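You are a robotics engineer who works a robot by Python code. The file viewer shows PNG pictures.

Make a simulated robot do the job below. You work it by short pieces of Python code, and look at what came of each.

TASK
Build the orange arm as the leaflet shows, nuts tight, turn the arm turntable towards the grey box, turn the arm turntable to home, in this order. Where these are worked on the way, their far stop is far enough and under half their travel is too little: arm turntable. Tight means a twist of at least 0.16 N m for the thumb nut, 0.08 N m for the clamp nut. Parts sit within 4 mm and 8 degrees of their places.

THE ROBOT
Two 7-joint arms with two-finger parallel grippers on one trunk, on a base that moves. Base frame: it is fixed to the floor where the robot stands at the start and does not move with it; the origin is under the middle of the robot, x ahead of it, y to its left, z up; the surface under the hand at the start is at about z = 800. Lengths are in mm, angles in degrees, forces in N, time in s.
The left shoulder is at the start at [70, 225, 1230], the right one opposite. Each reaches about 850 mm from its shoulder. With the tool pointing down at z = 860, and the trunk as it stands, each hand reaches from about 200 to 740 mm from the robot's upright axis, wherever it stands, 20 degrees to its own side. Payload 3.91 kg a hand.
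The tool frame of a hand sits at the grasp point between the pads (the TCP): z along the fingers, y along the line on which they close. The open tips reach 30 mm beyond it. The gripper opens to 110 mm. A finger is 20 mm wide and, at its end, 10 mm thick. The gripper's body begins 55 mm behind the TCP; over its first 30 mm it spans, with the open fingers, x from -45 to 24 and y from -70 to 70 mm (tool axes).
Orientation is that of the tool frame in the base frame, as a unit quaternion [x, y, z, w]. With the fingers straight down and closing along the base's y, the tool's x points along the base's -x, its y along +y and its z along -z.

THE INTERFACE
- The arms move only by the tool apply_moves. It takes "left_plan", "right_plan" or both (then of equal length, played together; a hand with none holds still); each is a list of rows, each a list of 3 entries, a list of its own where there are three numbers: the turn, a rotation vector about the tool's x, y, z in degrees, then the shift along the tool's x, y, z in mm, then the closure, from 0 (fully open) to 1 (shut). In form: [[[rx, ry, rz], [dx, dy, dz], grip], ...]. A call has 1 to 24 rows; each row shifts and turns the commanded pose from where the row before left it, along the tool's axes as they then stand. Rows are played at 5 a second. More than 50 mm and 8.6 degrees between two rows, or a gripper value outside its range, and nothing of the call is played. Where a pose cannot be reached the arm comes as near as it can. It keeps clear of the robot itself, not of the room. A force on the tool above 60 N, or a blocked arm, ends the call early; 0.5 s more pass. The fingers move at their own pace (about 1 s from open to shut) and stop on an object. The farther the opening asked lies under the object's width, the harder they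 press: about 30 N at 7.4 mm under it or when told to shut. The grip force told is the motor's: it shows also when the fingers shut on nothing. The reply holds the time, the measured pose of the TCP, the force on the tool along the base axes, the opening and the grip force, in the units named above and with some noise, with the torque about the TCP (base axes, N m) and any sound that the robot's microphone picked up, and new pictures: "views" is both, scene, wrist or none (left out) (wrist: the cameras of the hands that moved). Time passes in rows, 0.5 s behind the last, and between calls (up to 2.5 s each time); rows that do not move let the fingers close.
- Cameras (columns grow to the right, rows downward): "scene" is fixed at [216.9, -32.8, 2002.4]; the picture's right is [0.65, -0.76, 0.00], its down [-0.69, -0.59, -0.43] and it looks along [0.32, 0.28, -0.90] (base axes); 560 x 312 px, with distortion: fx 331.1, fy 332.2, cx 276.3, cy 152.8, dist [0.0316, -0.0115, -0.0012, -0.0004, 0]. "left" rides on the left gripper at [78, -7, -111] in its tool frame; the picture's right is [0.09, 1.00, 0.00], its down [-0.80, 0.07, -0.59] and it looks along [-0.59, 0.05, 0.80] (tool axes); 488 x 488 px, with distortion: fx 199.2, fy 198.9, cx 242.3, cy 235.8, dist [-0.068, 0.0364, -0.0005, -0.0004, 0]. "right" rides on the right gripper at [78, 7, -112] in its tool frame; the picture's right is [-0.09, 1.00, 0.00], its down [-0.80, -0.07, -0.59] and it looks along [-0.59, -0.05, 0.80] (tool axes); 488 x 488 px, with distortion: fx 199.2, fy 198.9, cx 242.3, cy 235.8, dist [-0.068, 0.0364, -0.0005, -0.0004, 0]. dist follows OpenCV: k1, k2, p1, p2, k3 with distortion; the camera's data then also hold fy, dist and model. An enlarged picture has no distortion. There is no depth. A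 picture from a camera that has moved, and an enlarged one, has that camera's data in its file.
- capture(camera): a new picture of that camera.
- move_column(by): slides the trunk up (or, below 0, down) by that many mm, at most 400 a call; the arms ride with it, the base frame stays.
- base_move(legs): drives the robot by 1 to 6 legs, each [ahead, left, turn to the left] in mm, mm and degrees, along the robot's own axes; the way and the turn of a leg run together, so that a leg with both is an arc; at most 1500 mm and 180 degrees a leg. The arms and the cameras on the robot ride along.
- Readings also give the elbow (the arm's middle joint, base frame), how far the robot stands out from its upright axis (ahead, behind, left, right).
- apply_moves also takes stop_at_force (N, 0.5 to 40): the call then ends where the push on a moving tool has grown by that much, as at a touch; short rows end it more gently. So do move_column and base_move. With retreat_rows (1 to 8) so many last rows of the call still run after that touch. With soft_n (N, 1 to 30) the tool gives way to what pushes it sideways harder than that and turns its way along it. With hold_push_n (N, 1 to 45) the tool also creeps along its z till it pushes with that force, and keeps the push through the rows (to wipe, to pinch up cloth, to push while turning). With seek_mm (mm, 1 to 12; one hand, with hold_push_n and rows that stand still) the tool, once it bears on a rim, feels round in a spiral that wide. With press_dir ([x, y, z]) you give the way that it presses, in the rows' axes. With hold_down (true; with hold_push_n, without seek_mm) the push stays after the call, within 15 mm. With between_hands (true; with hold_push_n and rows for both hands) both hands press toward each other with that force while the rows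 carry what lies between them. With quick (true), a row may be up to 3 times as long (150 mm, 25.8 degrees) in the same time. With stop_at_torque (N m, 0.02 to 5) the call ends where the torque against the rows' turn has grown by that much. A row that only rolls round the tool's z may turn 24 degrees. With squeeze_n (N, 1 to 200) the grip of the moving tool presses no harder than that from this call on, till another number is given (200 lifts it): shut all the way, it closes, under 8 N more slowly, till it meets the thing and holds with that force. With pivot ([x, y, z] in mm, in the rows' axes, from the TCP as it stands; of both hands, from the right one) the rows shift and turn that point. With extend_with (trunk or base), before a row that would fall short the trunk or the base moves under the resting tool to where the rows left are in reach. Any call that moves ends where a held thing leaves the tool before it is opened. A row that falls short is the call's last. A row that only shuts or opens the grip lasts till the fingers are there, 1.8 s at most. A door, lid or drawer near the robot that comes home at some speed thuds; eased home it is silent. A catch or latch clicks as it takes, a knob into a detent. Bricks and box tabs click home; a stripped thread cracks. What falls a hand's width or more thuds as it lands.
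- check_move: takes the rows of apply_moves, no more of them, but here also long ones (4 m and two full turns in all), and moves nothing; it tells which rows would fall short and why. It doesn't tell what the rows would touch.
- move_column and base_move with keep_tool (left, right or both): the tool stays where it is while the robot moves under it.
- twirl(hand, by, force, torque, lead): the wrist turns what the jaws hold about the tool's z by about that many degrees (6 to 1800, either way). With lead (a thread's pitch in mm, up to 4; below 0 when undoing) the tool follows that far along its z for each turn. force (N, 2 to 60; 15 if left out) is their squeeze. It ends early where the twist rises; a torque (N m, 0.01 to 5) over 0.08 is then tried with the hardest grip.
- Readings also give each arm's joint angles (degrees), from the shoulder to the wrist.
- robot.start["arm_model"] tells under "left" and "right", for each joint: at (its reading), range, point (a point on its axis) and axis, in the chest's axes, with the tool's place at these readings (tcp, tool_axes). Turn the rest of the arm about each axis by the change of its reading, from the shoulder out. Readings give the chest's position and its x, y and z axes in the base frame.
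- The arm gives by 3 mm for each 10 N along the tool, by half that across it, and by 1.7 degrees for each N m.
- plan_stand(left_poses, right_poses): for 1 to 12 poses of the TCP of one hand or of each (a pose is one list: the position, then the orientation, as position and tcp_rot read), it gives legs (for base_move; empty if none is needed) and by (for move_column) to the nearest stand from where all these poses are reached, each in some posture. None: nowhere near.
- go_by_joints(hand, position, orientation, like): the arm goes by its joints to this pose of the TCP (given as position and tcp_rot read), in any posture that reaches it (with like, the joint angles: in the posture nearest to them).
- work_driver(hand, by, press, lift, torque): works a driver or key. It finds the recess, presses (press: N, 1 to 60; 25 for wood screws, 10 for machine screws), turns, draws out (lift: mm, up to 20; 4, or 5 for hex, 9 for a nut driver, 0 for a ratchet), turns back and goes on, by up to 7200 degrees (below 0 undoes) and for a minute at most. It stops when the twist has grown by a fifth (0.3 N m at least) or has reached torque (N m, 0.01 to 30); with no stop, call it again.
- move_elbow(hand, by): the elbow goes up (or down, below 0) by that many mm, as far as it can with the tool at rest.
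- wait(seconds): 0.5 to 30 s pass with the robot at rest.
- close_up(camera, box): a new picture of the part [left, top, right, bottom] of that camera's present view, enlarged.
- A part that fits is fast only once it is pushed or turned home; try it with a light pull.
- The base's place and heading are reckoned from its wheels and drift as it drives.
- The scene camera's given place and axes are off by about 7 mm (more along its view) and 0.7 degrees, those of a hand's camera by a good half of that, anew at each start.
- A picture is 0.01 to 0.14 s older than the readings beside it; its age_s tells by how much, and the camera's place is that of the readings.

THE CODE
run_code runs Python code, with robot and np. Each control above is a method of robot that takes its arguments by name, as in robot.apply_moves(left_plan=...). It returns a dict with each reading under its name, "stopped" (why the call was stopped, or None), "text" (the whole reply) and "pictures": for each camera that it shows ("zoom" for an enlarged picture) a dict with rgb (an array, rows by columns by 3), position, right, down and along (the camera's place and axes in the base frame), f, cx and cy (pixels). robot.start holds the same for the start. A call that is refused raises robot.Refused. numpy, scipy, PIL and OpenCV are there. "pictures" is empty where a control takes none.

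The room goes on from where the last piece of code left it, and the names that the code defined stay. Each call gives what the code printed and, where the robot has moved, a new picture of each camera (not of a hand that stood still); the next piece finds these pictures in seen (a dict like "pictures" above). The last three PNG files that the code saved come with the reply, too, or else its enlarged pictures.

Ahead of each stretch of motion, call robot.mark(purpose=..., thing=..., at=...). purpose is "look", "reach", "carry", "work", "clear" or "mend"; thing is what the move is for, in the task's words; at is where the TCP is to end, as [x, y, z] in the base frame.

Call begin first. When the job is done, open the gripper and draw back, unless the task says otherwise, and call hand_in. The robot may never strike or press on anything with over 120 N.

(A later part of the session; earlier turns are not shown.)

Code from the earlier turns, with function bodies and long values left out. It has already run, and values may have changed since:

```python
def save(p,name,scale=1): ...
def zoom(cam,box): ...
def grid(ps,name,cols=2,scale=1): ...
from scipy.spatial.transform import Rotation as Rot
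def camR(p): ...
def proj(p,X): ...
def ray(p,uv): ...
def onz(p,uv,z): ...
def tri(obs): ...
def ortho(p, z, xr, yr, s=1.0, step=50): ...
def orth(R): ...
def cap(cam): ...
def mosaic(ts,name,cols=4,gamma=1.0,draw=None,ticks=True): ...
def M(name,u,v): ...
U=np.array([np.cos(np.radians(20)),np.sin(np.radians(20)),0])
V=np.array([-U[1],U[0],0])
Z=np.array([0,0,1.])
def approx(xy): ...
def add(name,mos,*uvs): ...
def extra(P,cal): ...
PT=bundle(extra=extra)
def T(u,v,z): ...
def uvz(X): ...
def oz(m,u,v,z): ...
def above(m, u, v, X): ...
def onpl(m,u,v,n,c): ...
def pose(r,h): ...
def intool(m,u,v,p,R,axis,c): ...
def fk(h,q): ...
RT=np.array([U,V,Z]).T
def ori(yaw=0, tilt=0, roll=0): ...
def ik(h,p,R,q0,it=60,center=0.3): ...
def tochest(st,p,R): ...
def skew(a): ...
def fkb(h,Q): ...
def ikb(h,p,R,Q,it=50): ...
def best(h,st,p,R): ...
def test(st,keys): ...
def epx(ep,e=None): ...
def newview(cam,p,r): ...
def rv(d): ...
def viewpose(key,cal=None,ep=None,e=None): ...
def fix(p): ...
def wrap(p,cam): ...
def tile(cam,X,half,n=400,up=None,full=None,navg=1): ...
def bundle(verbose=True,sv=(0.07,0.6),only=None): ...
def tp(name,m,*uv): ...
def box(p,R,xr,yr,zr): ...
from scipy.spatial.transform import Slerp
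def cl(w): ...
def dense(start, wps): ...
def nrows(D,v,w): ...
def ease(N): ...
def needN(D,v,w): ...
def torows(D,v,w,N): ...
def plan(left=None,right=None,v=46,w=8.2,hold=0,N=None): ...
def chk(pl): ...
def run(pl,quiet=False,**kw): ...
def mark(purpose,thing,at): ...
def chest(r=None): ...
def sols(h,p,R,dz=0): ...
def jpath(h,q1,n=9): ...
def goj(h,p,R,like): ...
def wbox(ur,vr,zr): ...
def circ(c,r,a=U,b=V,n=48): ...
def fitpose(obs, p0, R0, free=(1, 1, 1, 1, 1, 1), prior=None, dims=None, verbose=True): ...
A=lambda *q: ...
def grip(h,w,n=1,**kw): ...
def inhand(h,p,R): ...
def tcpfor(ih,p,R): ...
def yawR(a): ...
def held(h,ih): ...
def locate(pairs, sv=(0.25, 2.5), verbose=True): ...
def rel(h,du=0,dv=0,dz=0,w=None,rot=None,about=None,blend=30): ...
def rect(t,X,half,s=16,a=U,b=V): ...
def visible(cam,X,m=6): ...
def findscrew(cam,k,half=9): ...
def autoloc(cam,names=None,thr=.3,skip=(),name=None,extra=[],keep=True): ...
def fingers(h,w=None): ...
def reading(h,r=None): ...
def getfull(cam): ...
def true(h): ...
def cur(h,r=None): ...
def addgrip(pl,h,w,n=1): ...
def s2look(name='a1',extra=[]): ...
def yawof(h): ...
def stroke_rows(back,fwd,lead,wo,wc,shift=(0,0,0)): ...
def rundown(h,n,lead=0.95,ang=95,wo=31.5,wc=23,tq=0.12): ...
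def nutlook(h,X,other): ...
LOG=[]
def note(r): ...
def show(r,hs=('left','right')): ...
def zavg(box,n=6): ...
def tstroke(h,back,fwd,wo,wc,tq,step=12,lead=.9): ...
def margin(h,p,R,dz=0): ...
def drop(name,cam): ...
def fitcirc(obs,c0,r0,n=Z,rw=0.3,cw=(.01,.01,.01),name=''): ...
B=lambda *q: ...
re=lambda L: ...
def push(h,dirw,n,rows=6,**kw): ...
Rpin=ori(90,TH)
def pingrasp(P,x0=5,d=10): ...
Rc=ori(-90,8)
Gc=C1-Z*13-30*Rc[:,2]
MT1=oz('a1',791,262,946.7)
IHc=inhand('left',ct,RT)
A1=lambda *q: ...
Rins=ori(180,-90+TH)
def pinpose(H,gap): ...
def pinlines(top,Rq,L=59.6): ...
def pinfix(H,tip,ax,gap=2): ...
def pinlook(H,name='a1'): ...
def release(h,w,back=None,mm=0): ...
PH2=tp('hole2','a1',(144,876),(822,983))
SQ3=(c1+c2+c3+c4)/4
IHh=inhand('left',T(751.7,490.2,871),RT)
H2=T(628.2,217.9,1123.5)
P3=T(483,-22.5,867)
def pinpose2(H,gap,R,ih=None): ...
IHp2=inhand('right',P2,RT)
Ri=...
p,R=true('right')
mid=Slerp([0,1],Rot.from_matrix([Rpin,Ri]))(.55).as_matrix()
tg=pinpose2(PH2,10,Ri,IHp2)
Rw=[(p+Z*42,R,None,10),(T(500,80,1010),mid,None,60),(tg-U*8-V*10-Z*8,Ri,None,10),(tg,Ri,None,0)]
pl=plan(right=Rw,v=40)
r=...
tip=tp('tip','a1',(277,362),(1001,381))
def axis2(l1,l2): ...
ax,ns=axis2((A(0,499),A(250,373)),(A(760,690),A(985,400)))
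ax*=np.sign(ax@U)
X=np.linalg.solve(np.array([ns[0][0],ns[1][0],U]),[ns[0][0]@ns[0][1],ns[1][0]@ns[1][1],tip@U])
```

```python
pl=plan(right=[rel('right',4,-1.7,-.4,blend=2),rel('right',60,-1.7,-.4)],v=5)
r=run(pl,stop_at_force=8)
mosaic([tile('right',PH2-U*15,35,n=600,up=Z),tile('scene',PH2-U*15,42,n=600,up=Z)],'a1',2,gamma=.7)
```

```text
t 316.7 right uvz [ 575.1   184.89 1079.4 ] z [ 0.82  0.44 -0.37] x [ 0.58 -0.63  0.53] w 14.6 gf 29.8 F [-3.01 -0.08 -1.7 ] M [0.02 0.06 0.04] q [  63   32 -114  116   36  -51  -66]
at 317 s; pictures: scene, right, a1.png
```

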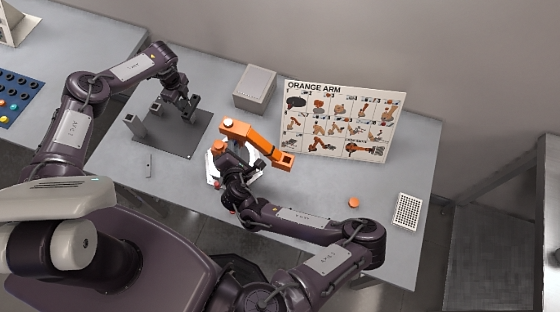

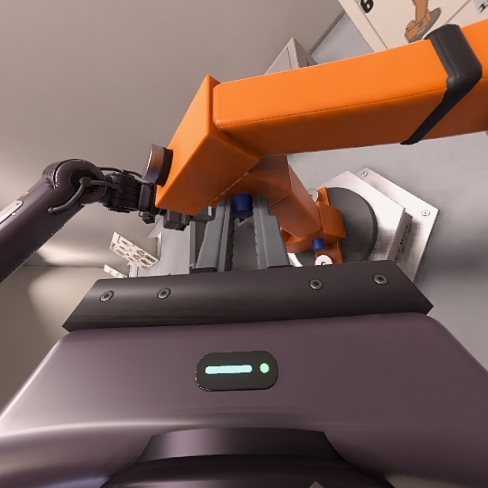

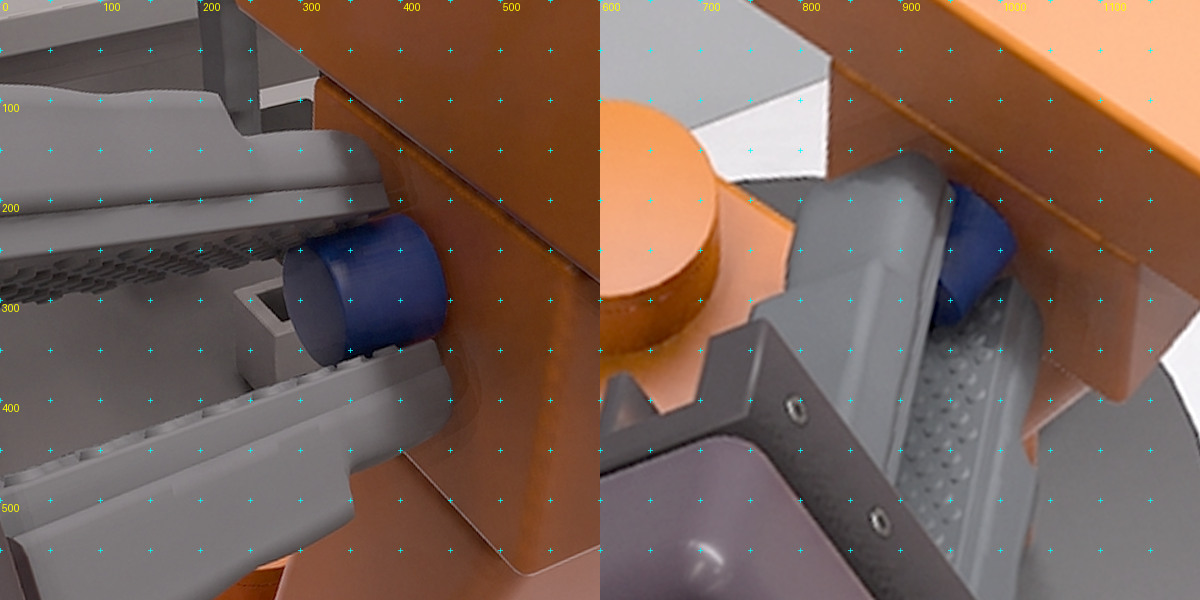

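```python
def wristlook(name='a2'):
    mosaic([tile('scene',SQ3,30,n=500,up=U)],name,1,gamma=.7,draw=box(SQ3,RT,(-12.2,12.2),(-13.2,13.2),(0,.01)))
wristlook('a3')
mark('work','pin 2',true('right')[0])
r=push('right',U,10,rows=5)
wristlook('a2')
mosaic([tile('right',PH2-U*5,22,n=600,up=Z),tile('scene',PH2-U*5,22,n=600,up=Z)],'a1',2,gamma=.6)
```

```text
t 317.9 right uvz [ 575.74  184.02 1080.3 ] z [ 0.81  0.45 -0.37] x [ 0.58 -0.62  0.52] w 14.6 gf 30.3 F [-7.7  -0.2   0.65] M [0.04 0.11 0.06] q [  63   32 -113  116   35  -50  -66]
at 318 s; pictures: scene, a3.png, a2.png, a1.png
```

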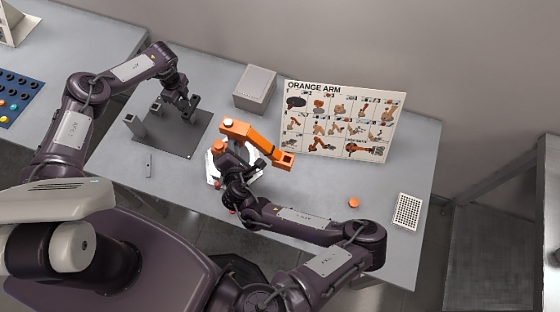

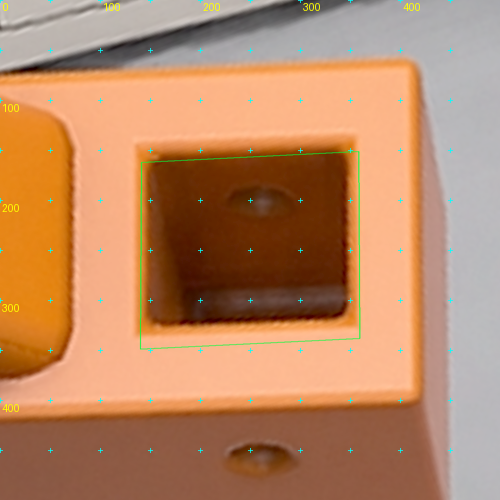

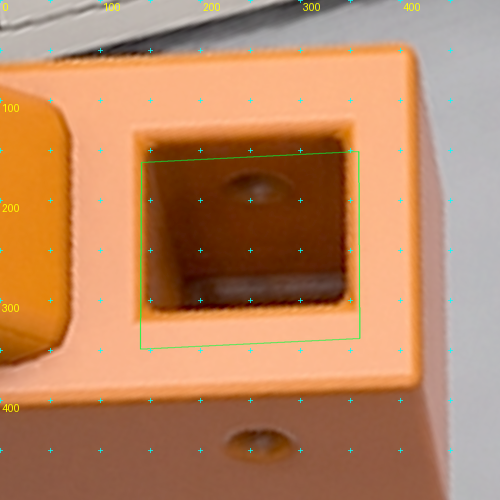

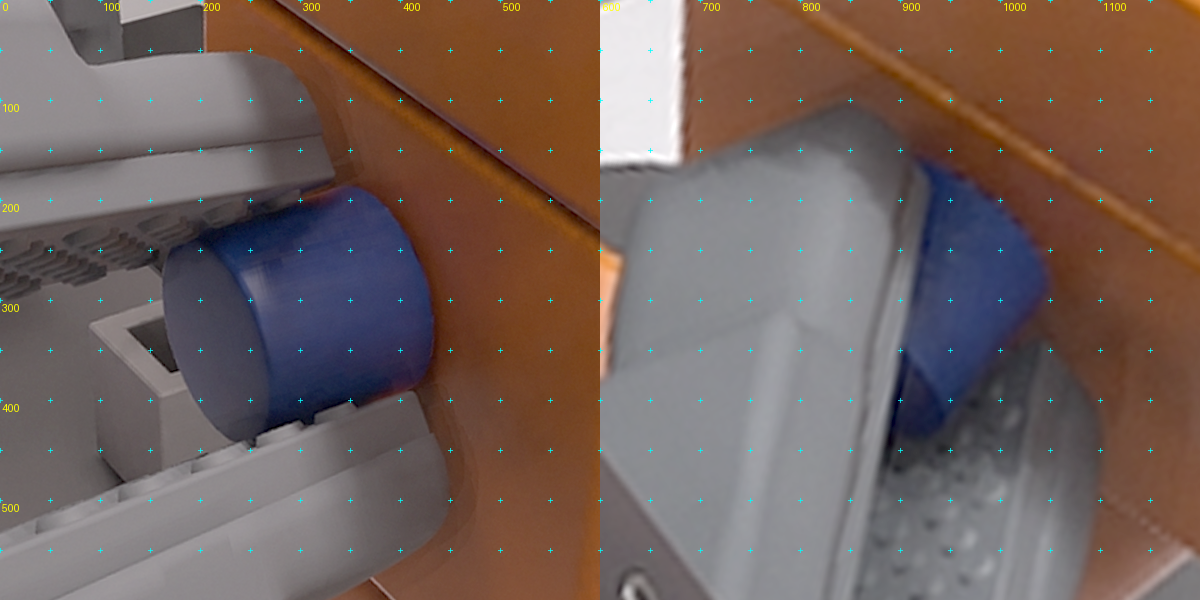

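```python
mark('clear','pin 2',true('right')[0]-U*40)
r=release('right',30,-U,2)
wristlook('a2')
mosaic([tile('right',PH2-U*5,22,n=600,up=Z),tile('scene',PH2-U*5,22,n=600,up=Z)],'a1',2,gamma=.6)
print(uvz(Gc),uvz(PT['c1']),Rot.from_matrix(RT.T@Rc@np.diag([-1,1,-1])).as_euler('ZYX',degrees=True),IHc[0],uvz(MT1))
print([l for l in LOG if 'snap' in l or 'click' in l][-1][:600])
```

```text
t 318.8 right uvz [ 577.78  184.66 1080.  ] z [ 0.82  0.44 -0.37] x [ 0.57 -0.63  0.53] w 29.4 gf 0.1 F [-4.47 -0.29  3.3 ] M [-0.   -0.04  0.06] q [  63   32 -114  116   36  -50  -66]
Traceback (most recent call last):
  File "code135", line 5, in <module>
    print(uvz(Gc),uvz(PT['c1']),Rot.from_matrix(RT.T@Rc@np.diag([-1,1,-1])).as_euler('ZYX',degrees=True),IHc[0],uvz(MT1))
                      ~~^^^^^^
KeyError: 'c1'
at 319 s; pictures: scene, right, a2.png, a1.png
```

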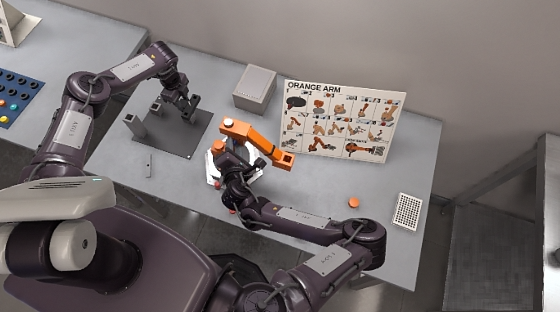

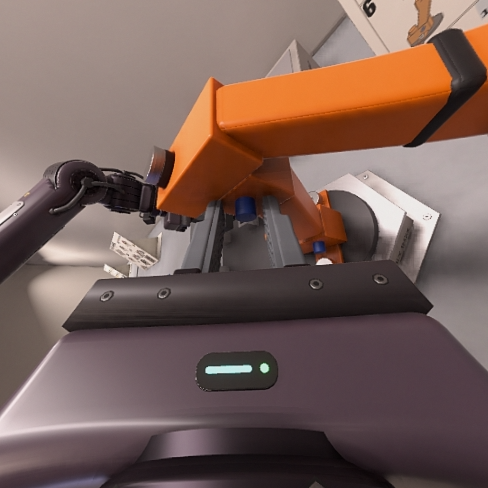

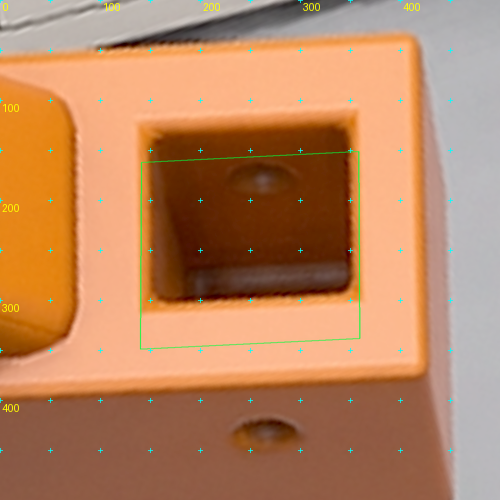

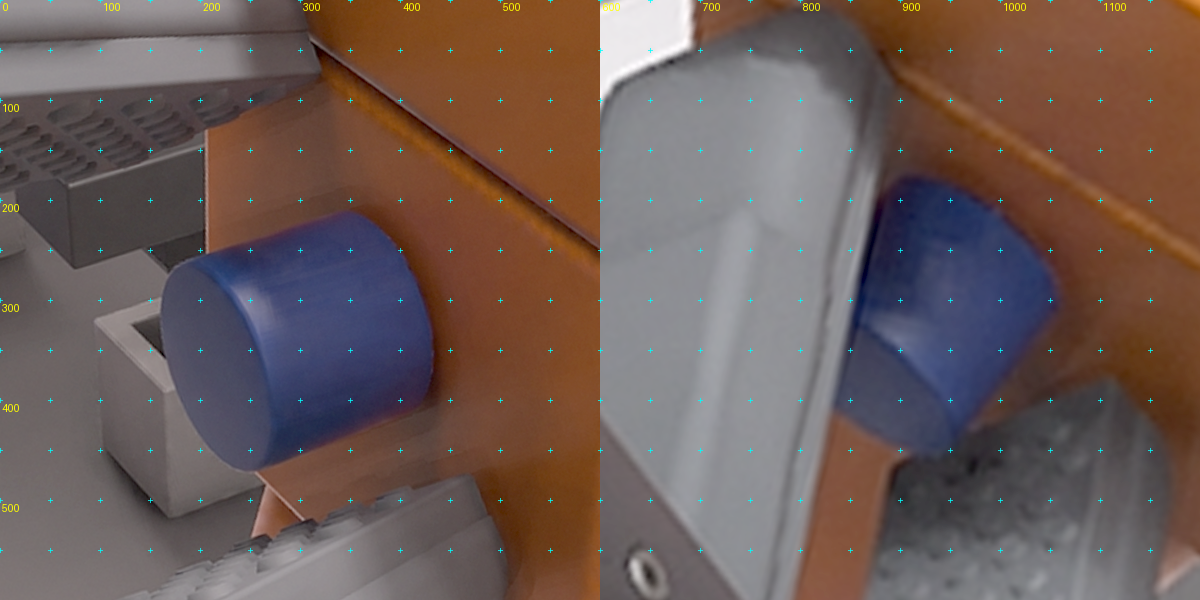

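```python
print(uvz(Gc),Rot.from_matrix(RT.T@Rc@np.diag([-1,1,-1])).as_euler('ZYX',degrees=True),IHc[0],uvz(MT1),uvz(PT['c2']))
Rc2=ori(90,15)
Gc2=PT['c2']-Z*11-Rc2@[0,0,30]
p,R=true('right')
Rw=[(p-U*55-V*8+Z*5,R,32,25),(T(505,20,1060),ori(105,20),44,70),(Gc2+Z*110-U*25,Rc2,56,50),(Gc2+Z*25,Rc2,56,0)]
pl=plan(right=Rw); r=chk(pl)
print([l for l in LOG if 'snap' in l or 'click' in l][-1][:300])
```

```text
[452.4  364.68 837.37] [-90.  -8.   0.] [-2.08  0.27 16.91] [627.22 281.54 946.7 ] [ 634.46 -240.77  820.66]
22 rows: every row is in reach
time_s: 243.3
left_position: [493.9, 483.6, 969.2]
left_tcp_rot: [0.573, 0.817, -0.039, 0.059]
left_contact_force: [-4.2, 2.3, 20.7]
left_mean force: [-2.81, 0.84, 16.19]
left_moment: [0.12, 0.1, 0.0]
left_width: 34.4
left_gripper_force: 28.9
left_joint angles: [82.8, 45.7, -108.8, 101.2, -60.2, -5.
at 319 s; pictures: scene
```

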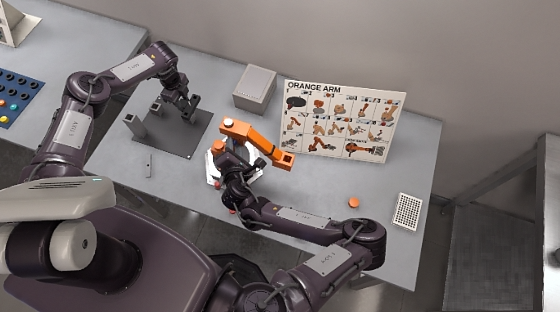

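```python
Rc2=ori(90,10)
Gc2=PT['c2']-Z*12.5-Rc2@[0,0,30]
Rw=[(p-U*55-V*8+Z*5,R,32,25),(T(505,20,1060),ori(105,20),44,70),(Gc2+Z*110-U*25,Rc2,56,50),(Gc2+Z*25,Rc2,56,0)]
pl=plan(right=Rw); r=chk(pl)
if 'would fall short' not in r['text']:
    mark('reach','cap 2',Gc2)
    r=run(pl)
    wristlook('a2')
    mosaic([tile('right',PT['c2'],45,n=533,up=V),tile('scene',H2,40,n=533,up=U),tile('scene',T(560,243,880),90,n=533,up=U)],'a1',3,gamma=.7,draw=[circ(PT['c2'],18),circ(H2+Z*14.5,13.2),circ(T(503.5,242.6,901.6),8)]+fingers('right'))
```

```text
22 rows: every row is in reach
t 324.0 right uvz [ 636.16 -248.76  861.25] z [-0.01  0.17 -0.98] x [-0.   -0.98 -0.17] w 58.6 gf 0.1 F [ 0.08 -0.67  0.1 ] M [ 0.04 -0.05 -0.02] q [  66   33 -100   35  -60   16    0]
at 324 s; pictures: scene, right, a2.png, a1.png
```

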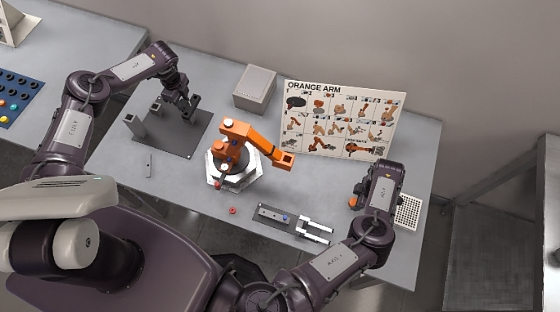

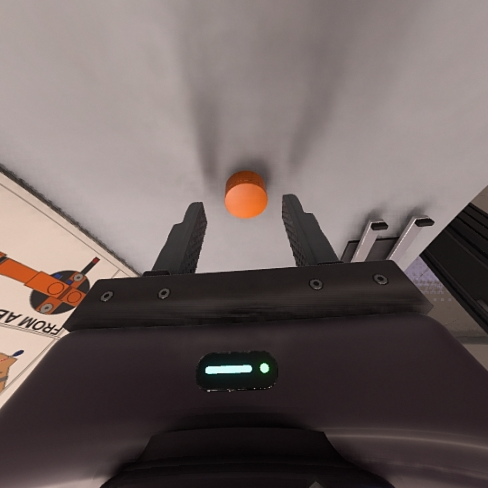

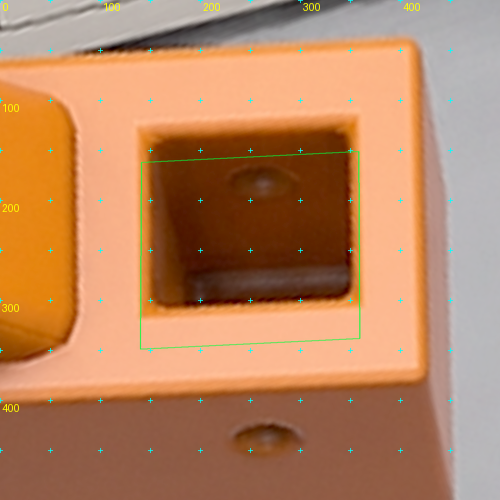

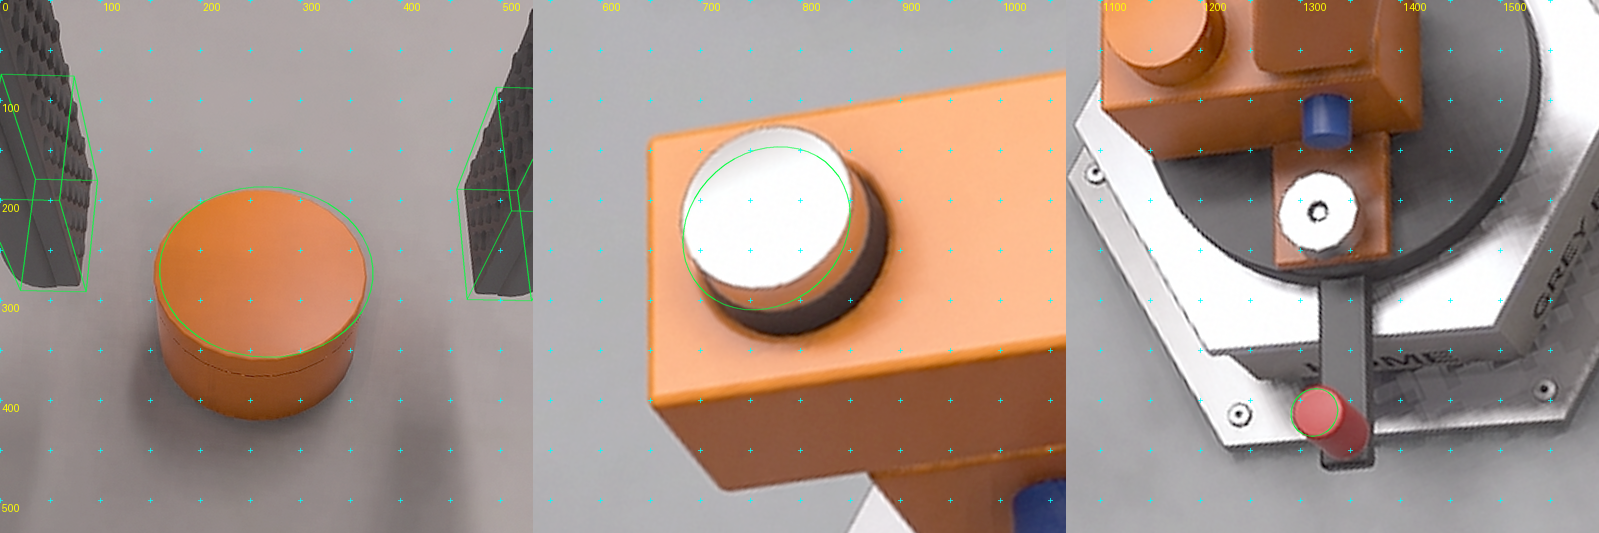

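```python
c2=fitcirc([A(*q) for q in [(154,275),(185,213),(258,189),(335,213),(366,275),(335,333),(260,358),(185,335)]],PT['c2'],18,cw=(.001,.001,10))
MT2=fitcirc([A(*q) for q in [(682,215),(710,152),(775,127),(830,148),(851,200),(822,262),(757,288),(703,268)]],H2+Z*15,13.2,cw=(.001,.001,10),rw=.001)
Gc2=c2-Z*12.5-Rc2@[0,0,30]
pl=addgrip(plan(right=[(Gc2+Z*12,Rc2,54,5),(Gc2,Rc2,48,0)],v=12),'right',0)
r=run(pl)
IHc2=inhand('right',c2,RT); print(IHc2[0])
mosaic([tile('right',c2,35,n=533,up=V)],'a1',1,gamma=.7,draw=[circ(c2,18)])
```

```text
centre [ 633.46 -241.22  820.66] r 17.87 rms 0.17
 centre [ 631.31  217.72 1138.5 ] r 13.29 rms 0.30
t 325.9 right uvz [ 633.92 -246.14  838.35] z [ 0.    0.17 -0.98] x [ 0.   -0.98 -0.17] w 34.4 gf 29.8 F [-0.33  0.55  1.2 ] M [ 0.02 -0.02  0.01] q [  63   30 -100   30  -57   18   -1]
[-1.77  0.49 18.28]
at 326 s; pictures: scene, right, a1.png
```

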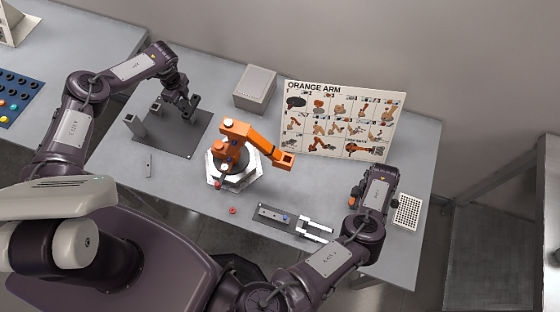

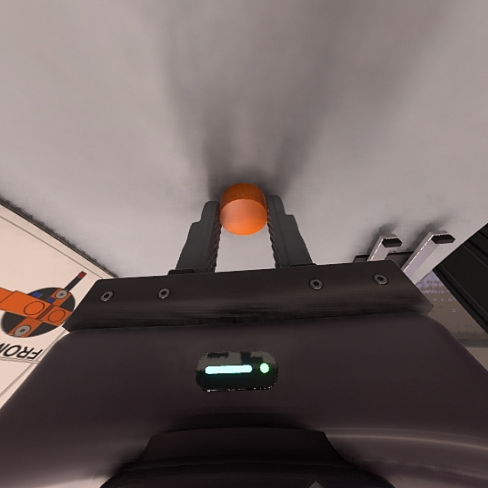

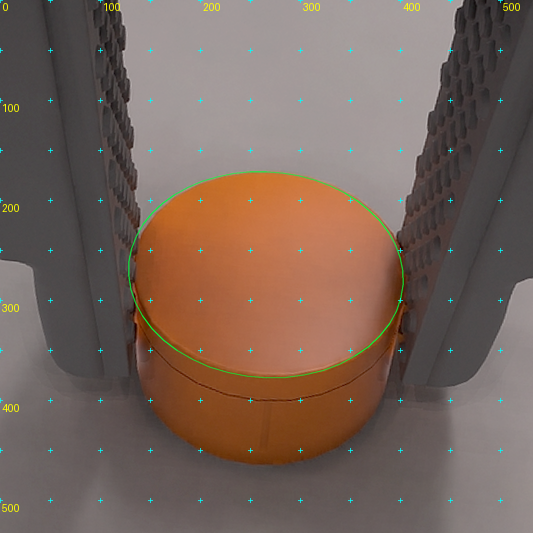

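```python
IHc2=inhand('right',c2+U*.4,RT)
pc,Rcc=tcpfor(IHc2,MT2+Z*32,RT)
p,R=true('right')
Rw=[(p+Z*70,R,None,50),(T(600,-110,1140),Rcc,None,120),(pc+Z*40-V*70,Rcc,None,50),(pc+Z*10,Rcc,None,10),(pc,Rcc,None,0)]
pl=plan(right=Rw); r=chk(pl)
if 'would fall short' not in r['text']:
    mark('carry','cap 2',pc-Z*26)
    r=run(pl)
    autoloc('right',['h1','h3','h4','h6'],thr=.6)
    ct,Rq=held('right',IHc2); print(uvz(ct),uvz(Rq[:,2]))
    mosaic([tile('right',MT2+Z*3,30,n=700,up=V),tile('scene',MT2+Z*3,30,n=700,up=Z)],'a1',2,gamma=.7,draw=[circ(MT2,13.2),circ(ct,17.8),circ(ct-Rq[:,2]*20,17.8)])
```

```text
17 rows: every row is in reach
t 329.8 right uvz [ 630.68  214.47 1187.48] z [ 0.    0.17 -0.98] x [ 0.   -0.98 -0.17] w 34.4 gf 29.5 F [0.79 0.14 0.1 ] M [ 0.    0.   -0.01] q [ 111   -2 -107   72  -69   28   73]
  h1 score 1.00 [-1.06 -1.68] 
  h3 score 1.12 [-1.36 -1.49] 
  h4 score 0.34 [ 0.67 -4.48] no
  h6 score 0.21 [-3.75 -5.81] no
view shift uvz [0.69 0.86 0.59] rot [ 0.08 -0.05 -0.06] res [0.01 0.01]
[ 631.52  220.4  1170.51] [-0. -0.  1.]
at 330 s; pictures: scene, right, a1.png
```

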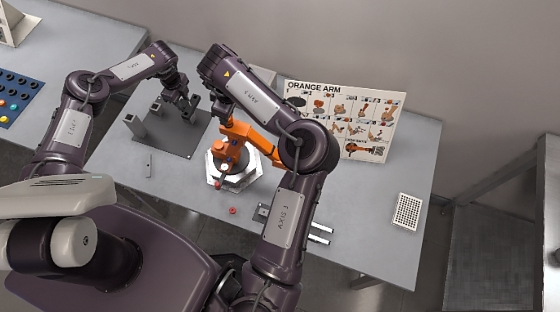

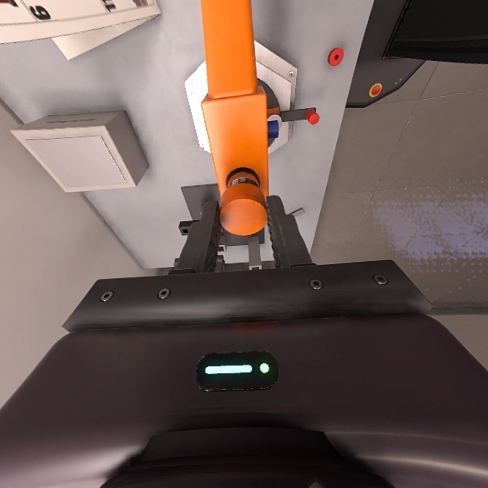

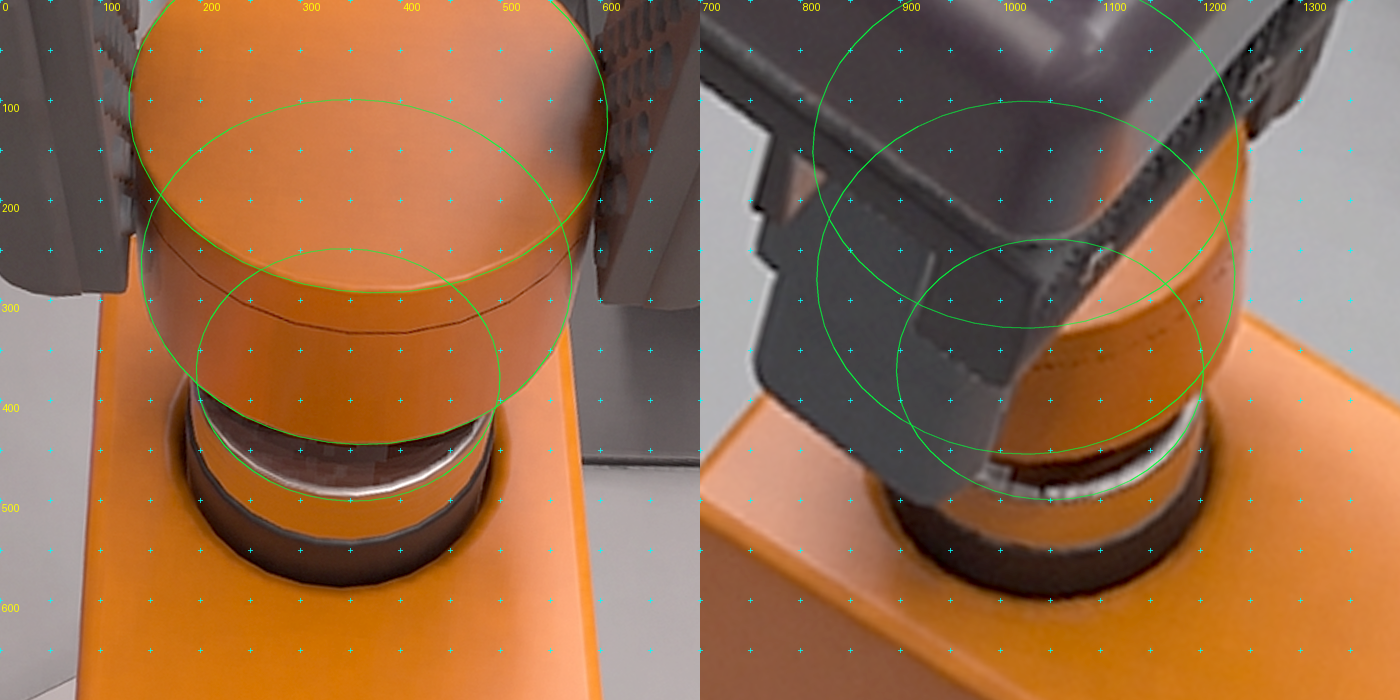

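```python
pl=plan(right=[rel('right',-.4,-2.1,-5,blend=3),rel('right',-.4,-2.1,-30)],v=5)
r=run(pl,stop_at_force=6)
mosaic([tile('right',MT2-Z*3,30,n=600,up=V),tile('scene',MT2-Z*3,30,n=600,up=Z)],'a1',2,gamma=.7)
```

```text
|| heard: snap
  || stopped in row 8 (right hand): the force on the tool changed by as much as was asked; the commanded pose now lies on the row's line, as far along as the tool got
t 332.2 right uvz [ 628.48  213.99 1162.08] z [ 0.    0.18 -0.98] x [ 0.   -0.98 -0.18] w 34.4 gf 30.1 F [-0.26 -0.12 -0.5 ] M [ 0.09  0.01 -0.03] q [ 109   -1 -108   73  -66   26   74]
at 332 s; pictures: scene, right, a1.png
```

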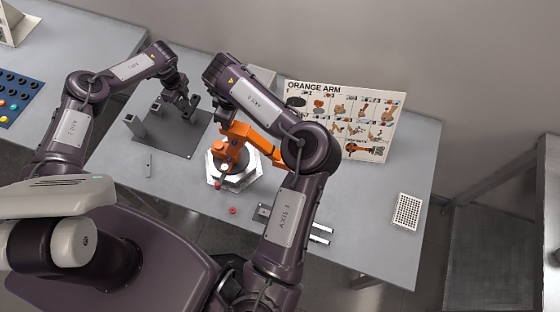

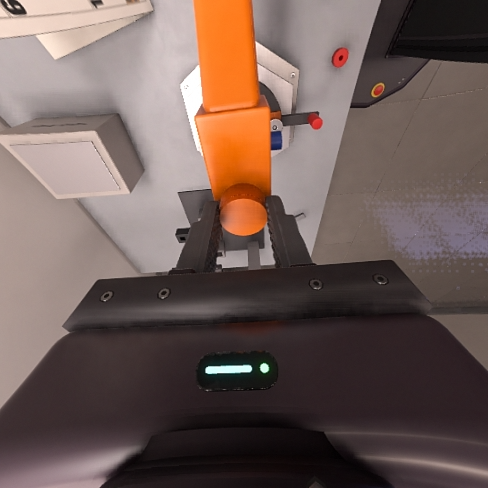

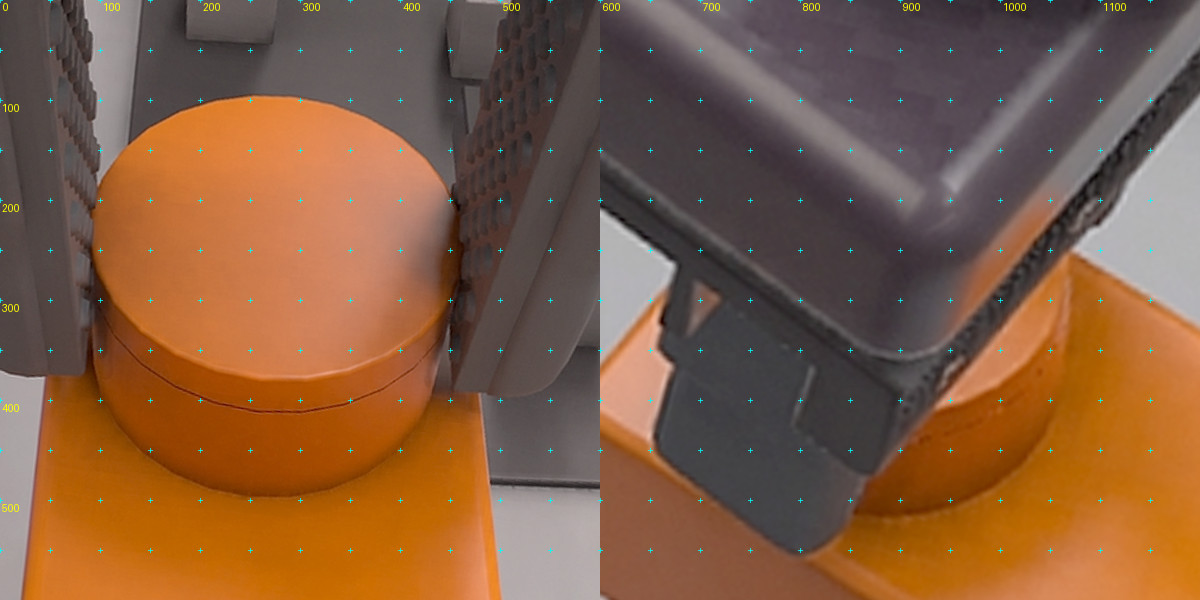

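```python
th=8; Rp3=ori(90,th); Ri3=ori(180,-(90-th))
G3=P3-Z*11-Rp3@np.array([4,0,30]); ih3=(Rp3.T@(P3-G3),Rp3.T@RT); print(uvz(G3),ih3[0],uvz(-(Ri3@ih3[1])[:,2]))
PH3=T(610,25.6,992)
for gap in (25,10,-46): print(uvz(pinpose2(PH3,gap,Ri3,ih3)),margin('right',pinpose2(PH3,gap,Ri3,ih3),Ri3))
p,R=true('right')
mid=Slerp([0,1],Rot.from_matrix([Rp3,Ri3]))(.5).as_matrix()
Rw=[(p+Z*40,R,None,15),(T(545,120,1190),R,38,60),(G3+Z*130+U*20,Rp3,34,50),(G3,Rp3,32,0),(G3+Z*42,Rp3,None,10),(T(500,0,970),mid,None,30),(pinpose2(PH3,14,Ri3,ih3),Ri3,None,0),(pinpose2(PH3,-46,Ri3,ih3),Ri3,None,0)]
pl=plan(right=Rw,v=90,w=16); r=chk(pl)
```

```text
[483.   -22.71 886.26] [ 2.47  0.   19.11] [ 1. -0. -0.]
[506.14  25.6  992.21]  11 [   4   36  -81  106   73  -11 -159]
[521.14  25.6  992.21]  13 [   3   35  -78  106   70  -12 -159]
[577.14  25.6  992.21]  17 [  14   34  -82   99   67  -19 -153]
16 rows: right hand would fall short: row 12, 13, 14, 15, 16 (row 12: joint 3, 5 at its end (1 is at the shoulder); short by 4.0 mm and 6.0 degrees; another posture of the arm reaches the last pose; with extend_with the robot looks for a place from which the rows are in reach)
at 332 s; pictures: scene
```

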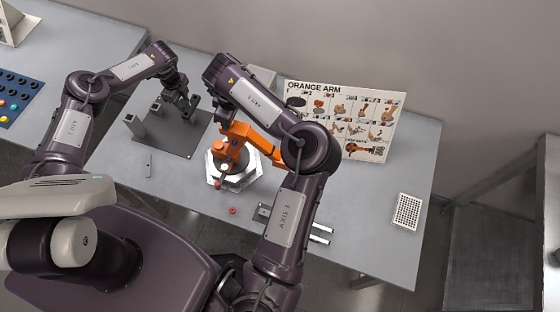

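```python
for th in (8,12):
  for name,Ri3 in (('camdown',ori(0,90-th)),('camup',ori(180,-(90-th)))):
    for yg in (90,45,135):
        Rp3=ori(yg,th if name=='camup' else -th)
        G3=P3-Z*11-Rp3@np.array([4 if name=='camup' else -4,0,30]); ih3=(Rp3.T@(P3-G3),Rp3.T@RT)
        assert (-(Ri3@ih3[1])[:,2])@U>.99,uvz(-(Ri3@ih3[1])[:,2])
        mid=Slerp([0,1],Rot.from_matrix([Rp3,Ri3]))(.5).as_matrix()
        Rw=[(p+Z*40,R,None,15),(T(545,120,1190),R,38,60),(G3+Z*130+U*20,Rp3,34,50),(G3,Rp3,32,0),(G3+Z*42,Rp3,None,10),(T(510,0,970),mid,None,30),(pinpose2(PH3,14,Ri3,ih3),Ri3,None,0),(pinpose2(PH3,-46,Ri3,ih3),Ri3,None,0)]
        pl=plan(right=Rw,N=24); print(th,name,yg,margin('right',pinpose2(PH3,14,Ri3,ih3),Ri3),end=' '); r=chk(pl)
```

```text
8 camdown 90  35 [-19  26 -50 109  49   0  11] 24 rows: every row is in reach
8 camdown 45  35 [-19  26 -50 109  49   0  11] 24 rows: every row is in reach
8 camdown 135  35 [-19  26 -50 109  49   0  11] 24 rows: every row is in reach
8 camup 90  13 [   4   36  -79  106   71  -12 -159] 24 rows: right hand would fall short: row 19, 20, 21, 22, 23, 24 (row 19: joint 3, 5 at its end (1 is at the shoulder); short by 7.0 mm and 12.0 degrees; another posture of the arm reaches the last pose; with extend_with the robot looks for a place from which the rows are in reach)
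8 camup 45  13 [   4   36  -79  106   71  -12 -159] 24 rows: right hand would fall short: row 17, 18, 19, 20, 21, 22, 23, 24 (row 17: joint 3, 5 at its end (1 is at the shoulder); short by 2.0 mm and 5.0 degrees; another posture of the arm reaches the last pose; with extend_with the robot looks for a place from which the rows are in reach)
8 camup 135  13 [   4   36  -79  106   71  -12 -159] 24 rows: right hand would fall short: row 21, 22, 23, 24 (row 21: the arm would meet the robot's body; short by 8.0 mm and 11.0 degrees; another posture of the arm reaches the last pose; with extend_with the robot looks for a place from which the rows are in reach)
12 camdown 90  32 [-17  29 -53 112  51  -7  11] 24 rows: every row is in reach
12 camdown 45  32 [-17  29 -53 112  51  -7  11] 24 rows: every row is in reach
12 camdown 135  32 [-17  29 -53 112  51  -7  11] 24 rows: every row is in reach
12 camup 90  13 [   7   37  -82  109   71  -18 -159] 24 rows: right hand would fall short: row 21, 22, 23, 24 (row 21: the arm would meet the robot's body; short by 6.0 mm and 10.0 degrees; another posture of the arm reaches the last pose; with extend_with the robot looks for a place from which the rows are in reach)
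12 camup 45  13 [   7   37  -82  109   71  -18 -159] 24 rows: right hand would fall short: row 18, 19, 20, 21, 22, 23, 24 (row 18: joint 3, 5 at its end (1 is at the shoulder); short by 5.0 mm and 11.0 degrees; another posture of the arm reaches the last pose; with extend_with the robot looks for a place from which the rows are in reach)
12 camup 135  13 [   7   37  -82  109   71  -18 -159] 24 rows: right hand would fall short: row 21, 22, 23, 24 (row 21: the arm would meet the robot's body; short by 3.0 mm and 4.0 degrees; another posture of the arm reaches the last pose; with extend_with the robot looks for a place from which the rows are in reach)
at 332 s; pictures: scene
```

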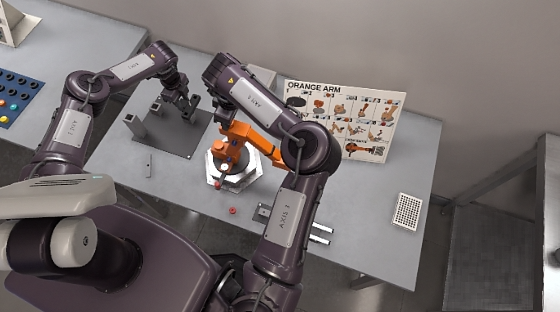

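```python
th=8; Rp3=ori(25,-th); Ri3=ori(0,90-th)
G3=P3-Z*11-Rp3@np.array([-4,0,30])
mark('clear','cap 2',true('right')[0]+Z*40)
r=release('right',50)
p,R=true('right')
Rw=[(p+Z*40,R,50,15),(T(550,110,1200),ori(80,5),42,60),(G3+Z*150+U*20,Rp3,34,50),(G3+Z*22,Rp3,32,0)]
pl=plan(right=Rw); r=chk(pl)
if 'would fall short' not in r['text']:
    mark('reach','pin 3',G3)
    r=run(pl)
    autoloc('right',thr=.6,name='a3')
    wristlook('a2')
    mosaic([tile('right',P3,35,n=533,up=U),tile('scene',P3,50,n=533,up=Z),tile('scene',H2+Z*10,50,n=533,up=Z)],'a1',3,gamma=.7,draw=[circ(P3,8)]+fingers('right'))
```

```text
t 332.9 right uvz [ 629.04  213.78 1160.68] z [ 0.    0.17 -0.98] x [ 0.   -0.98 -0.17] w 50.6 gf 0.1 F [-0.26  0.3   0.11] M [-0.04 -0.01 -0.01] q [ 109   -2 -109   73  -66   26   74]
15 rows: every row is in reach
t 336.7 right uvz [483.61 -23.98 909.14] z [-0.13 -0.06 -0.99] x [-0.9  -0.42  0.14] w 32.4 gf 0.1 F [ 0.44  0.91 -0.2 ] M [-0.02 -0.   -0.01] q [  84   28 -124   98  -61   -5  128]
  h6 score 0.80 [0.03 2.24] 
  rs1 score 0.79 [-0.4   0.56] 
view shift uvz [ 0.81  0.38 -0.83] rot [-0.1  -0.01  0.03] res [0.02 0.02]
at 337 s; pictures: scene, right, a3.png, a2.png, a1.png
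```

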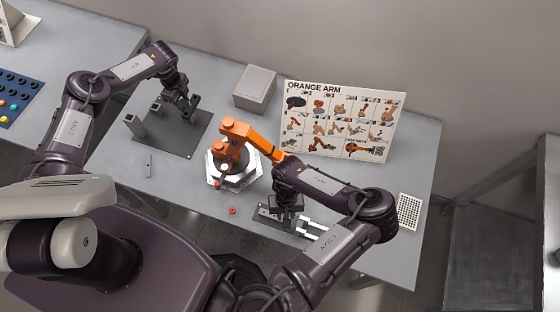

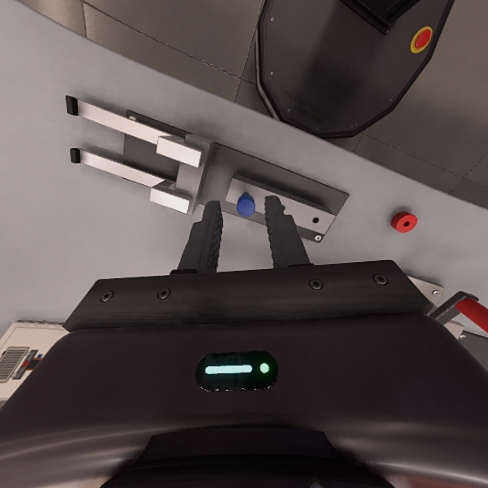

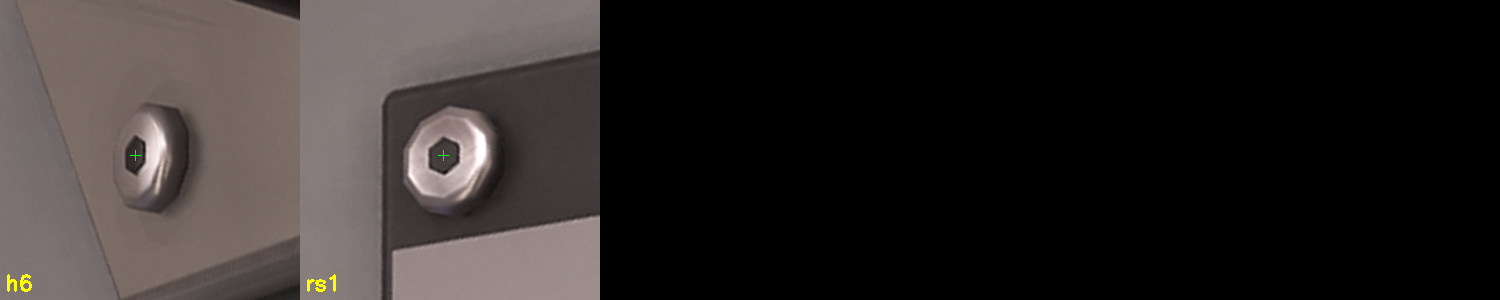

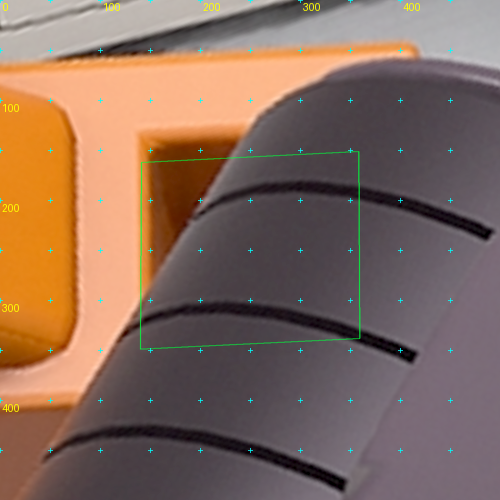

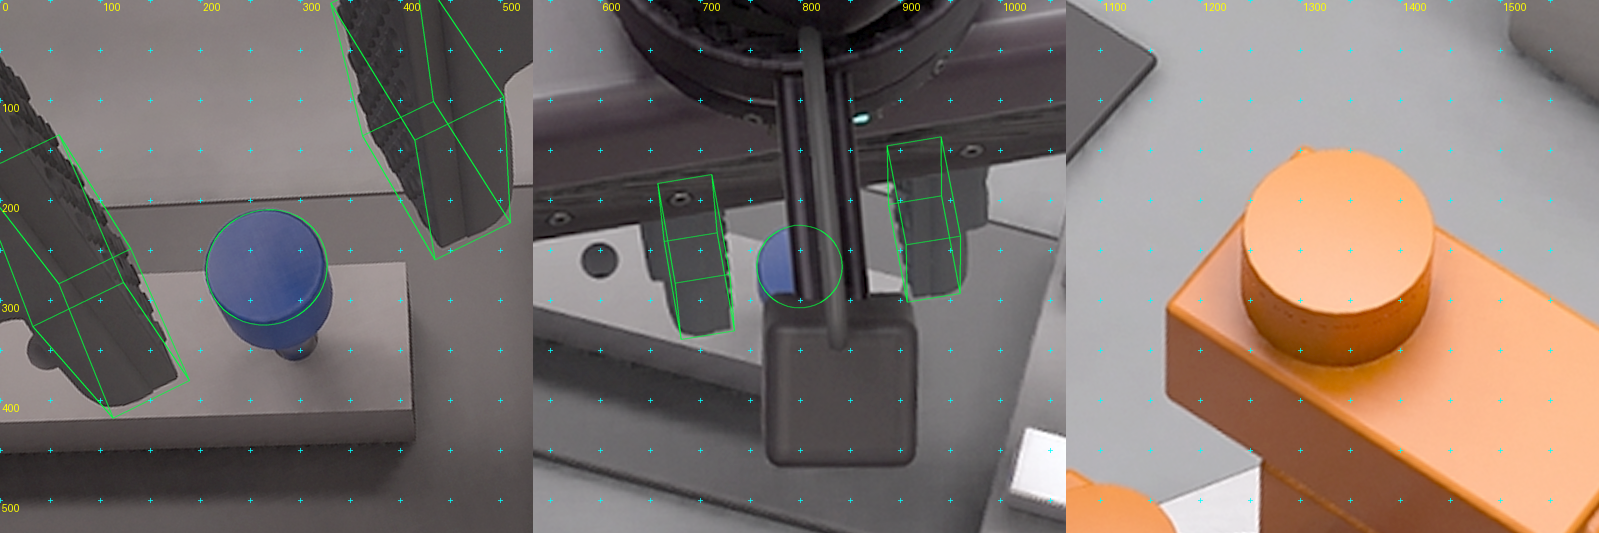

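```python
FC=T(483,-135,835)
mosaic([tile('right',FC,90,n=800,up=U),tile('right',T(483,-90,845),40,n=800,up=U)],'f1',2,gamma=.8)
print(uvz(getfull('right')['position']))
```

```text
[ 428.06  -43.84 1025.64]
at 337 s; pictures: f1.png
```

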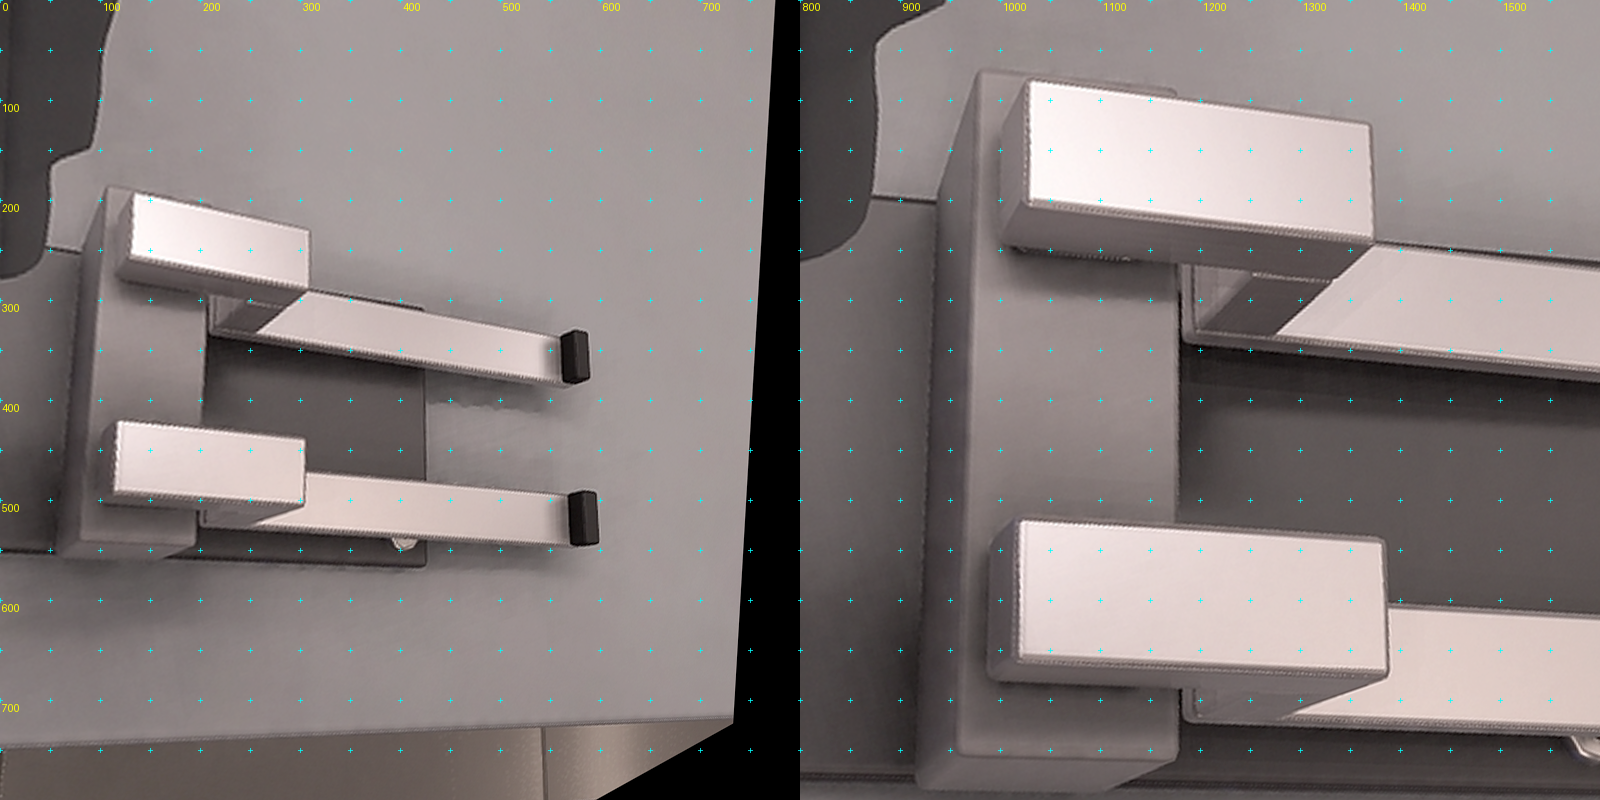

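```python
pl=addgrip(plan(right=[(G3,Rp3,28,0)],v=10),'right',0)
r=run(pl)
autoloc('right',['h6','rs1'],thr=.55)
IHp3=inhand('right',P3,RT); print(IHp3[0])
mosaic([tile('right',P3-Z*8,22,n=600,up=Rp3[:,0]*-1)],'a1',1,gamma=.7,draw=[circ(P3,8),circ(P3-Z*13.7,8)])
# dry check of both next paths
pr_,Rr_=true('right'); pl_,Rl_=true('left')
mid=Slerp([0,1],Rot.from_matrix([Rp3,Ri3]))(.45).as_matrix()
SQ3n=T(632.2,25.2,1007.6)
ph,Rhh=tcpfor(IHh,SQ3n+Z*(21+52),RT); print(uvz(ph))
Rw=[(pr_+Z*42,Rr_,None,10),(T(500,5,975),mid,None,30),(pinpose2(PH3,16,Ri3,IHp3),Ri3,None,0)]
Lw=[(T(745,430,1100),Rl_,None,100),(T(715,230,1230),Rhh,None,100),(ph+Z*70+U*10,Rhh,None,50),(ph,Rhh,None,0)]
pl=plan(left=Lw,right=Rw); r=chk(pl)
```

```text
t 338.3 right uvz [482.23 -20.72 886.54] z [-0.13 -0.06 -0.99] x [-0.9  -0.42  0.14] w 14.7 gf 29.6 F [ 0.19 -0.07  1.1 ] M [-0.   -0.03  0.02] q [  81   27 -124   94  -58   -6  127]
  rs1 score 0.77 [-1.04  0.97] 
[-2.66 -2.   19.35]
[ 633.08   25.51 1095.43]
17 rows: every row is in reach
at 338 s; pictures: scene, right, a1.png
```

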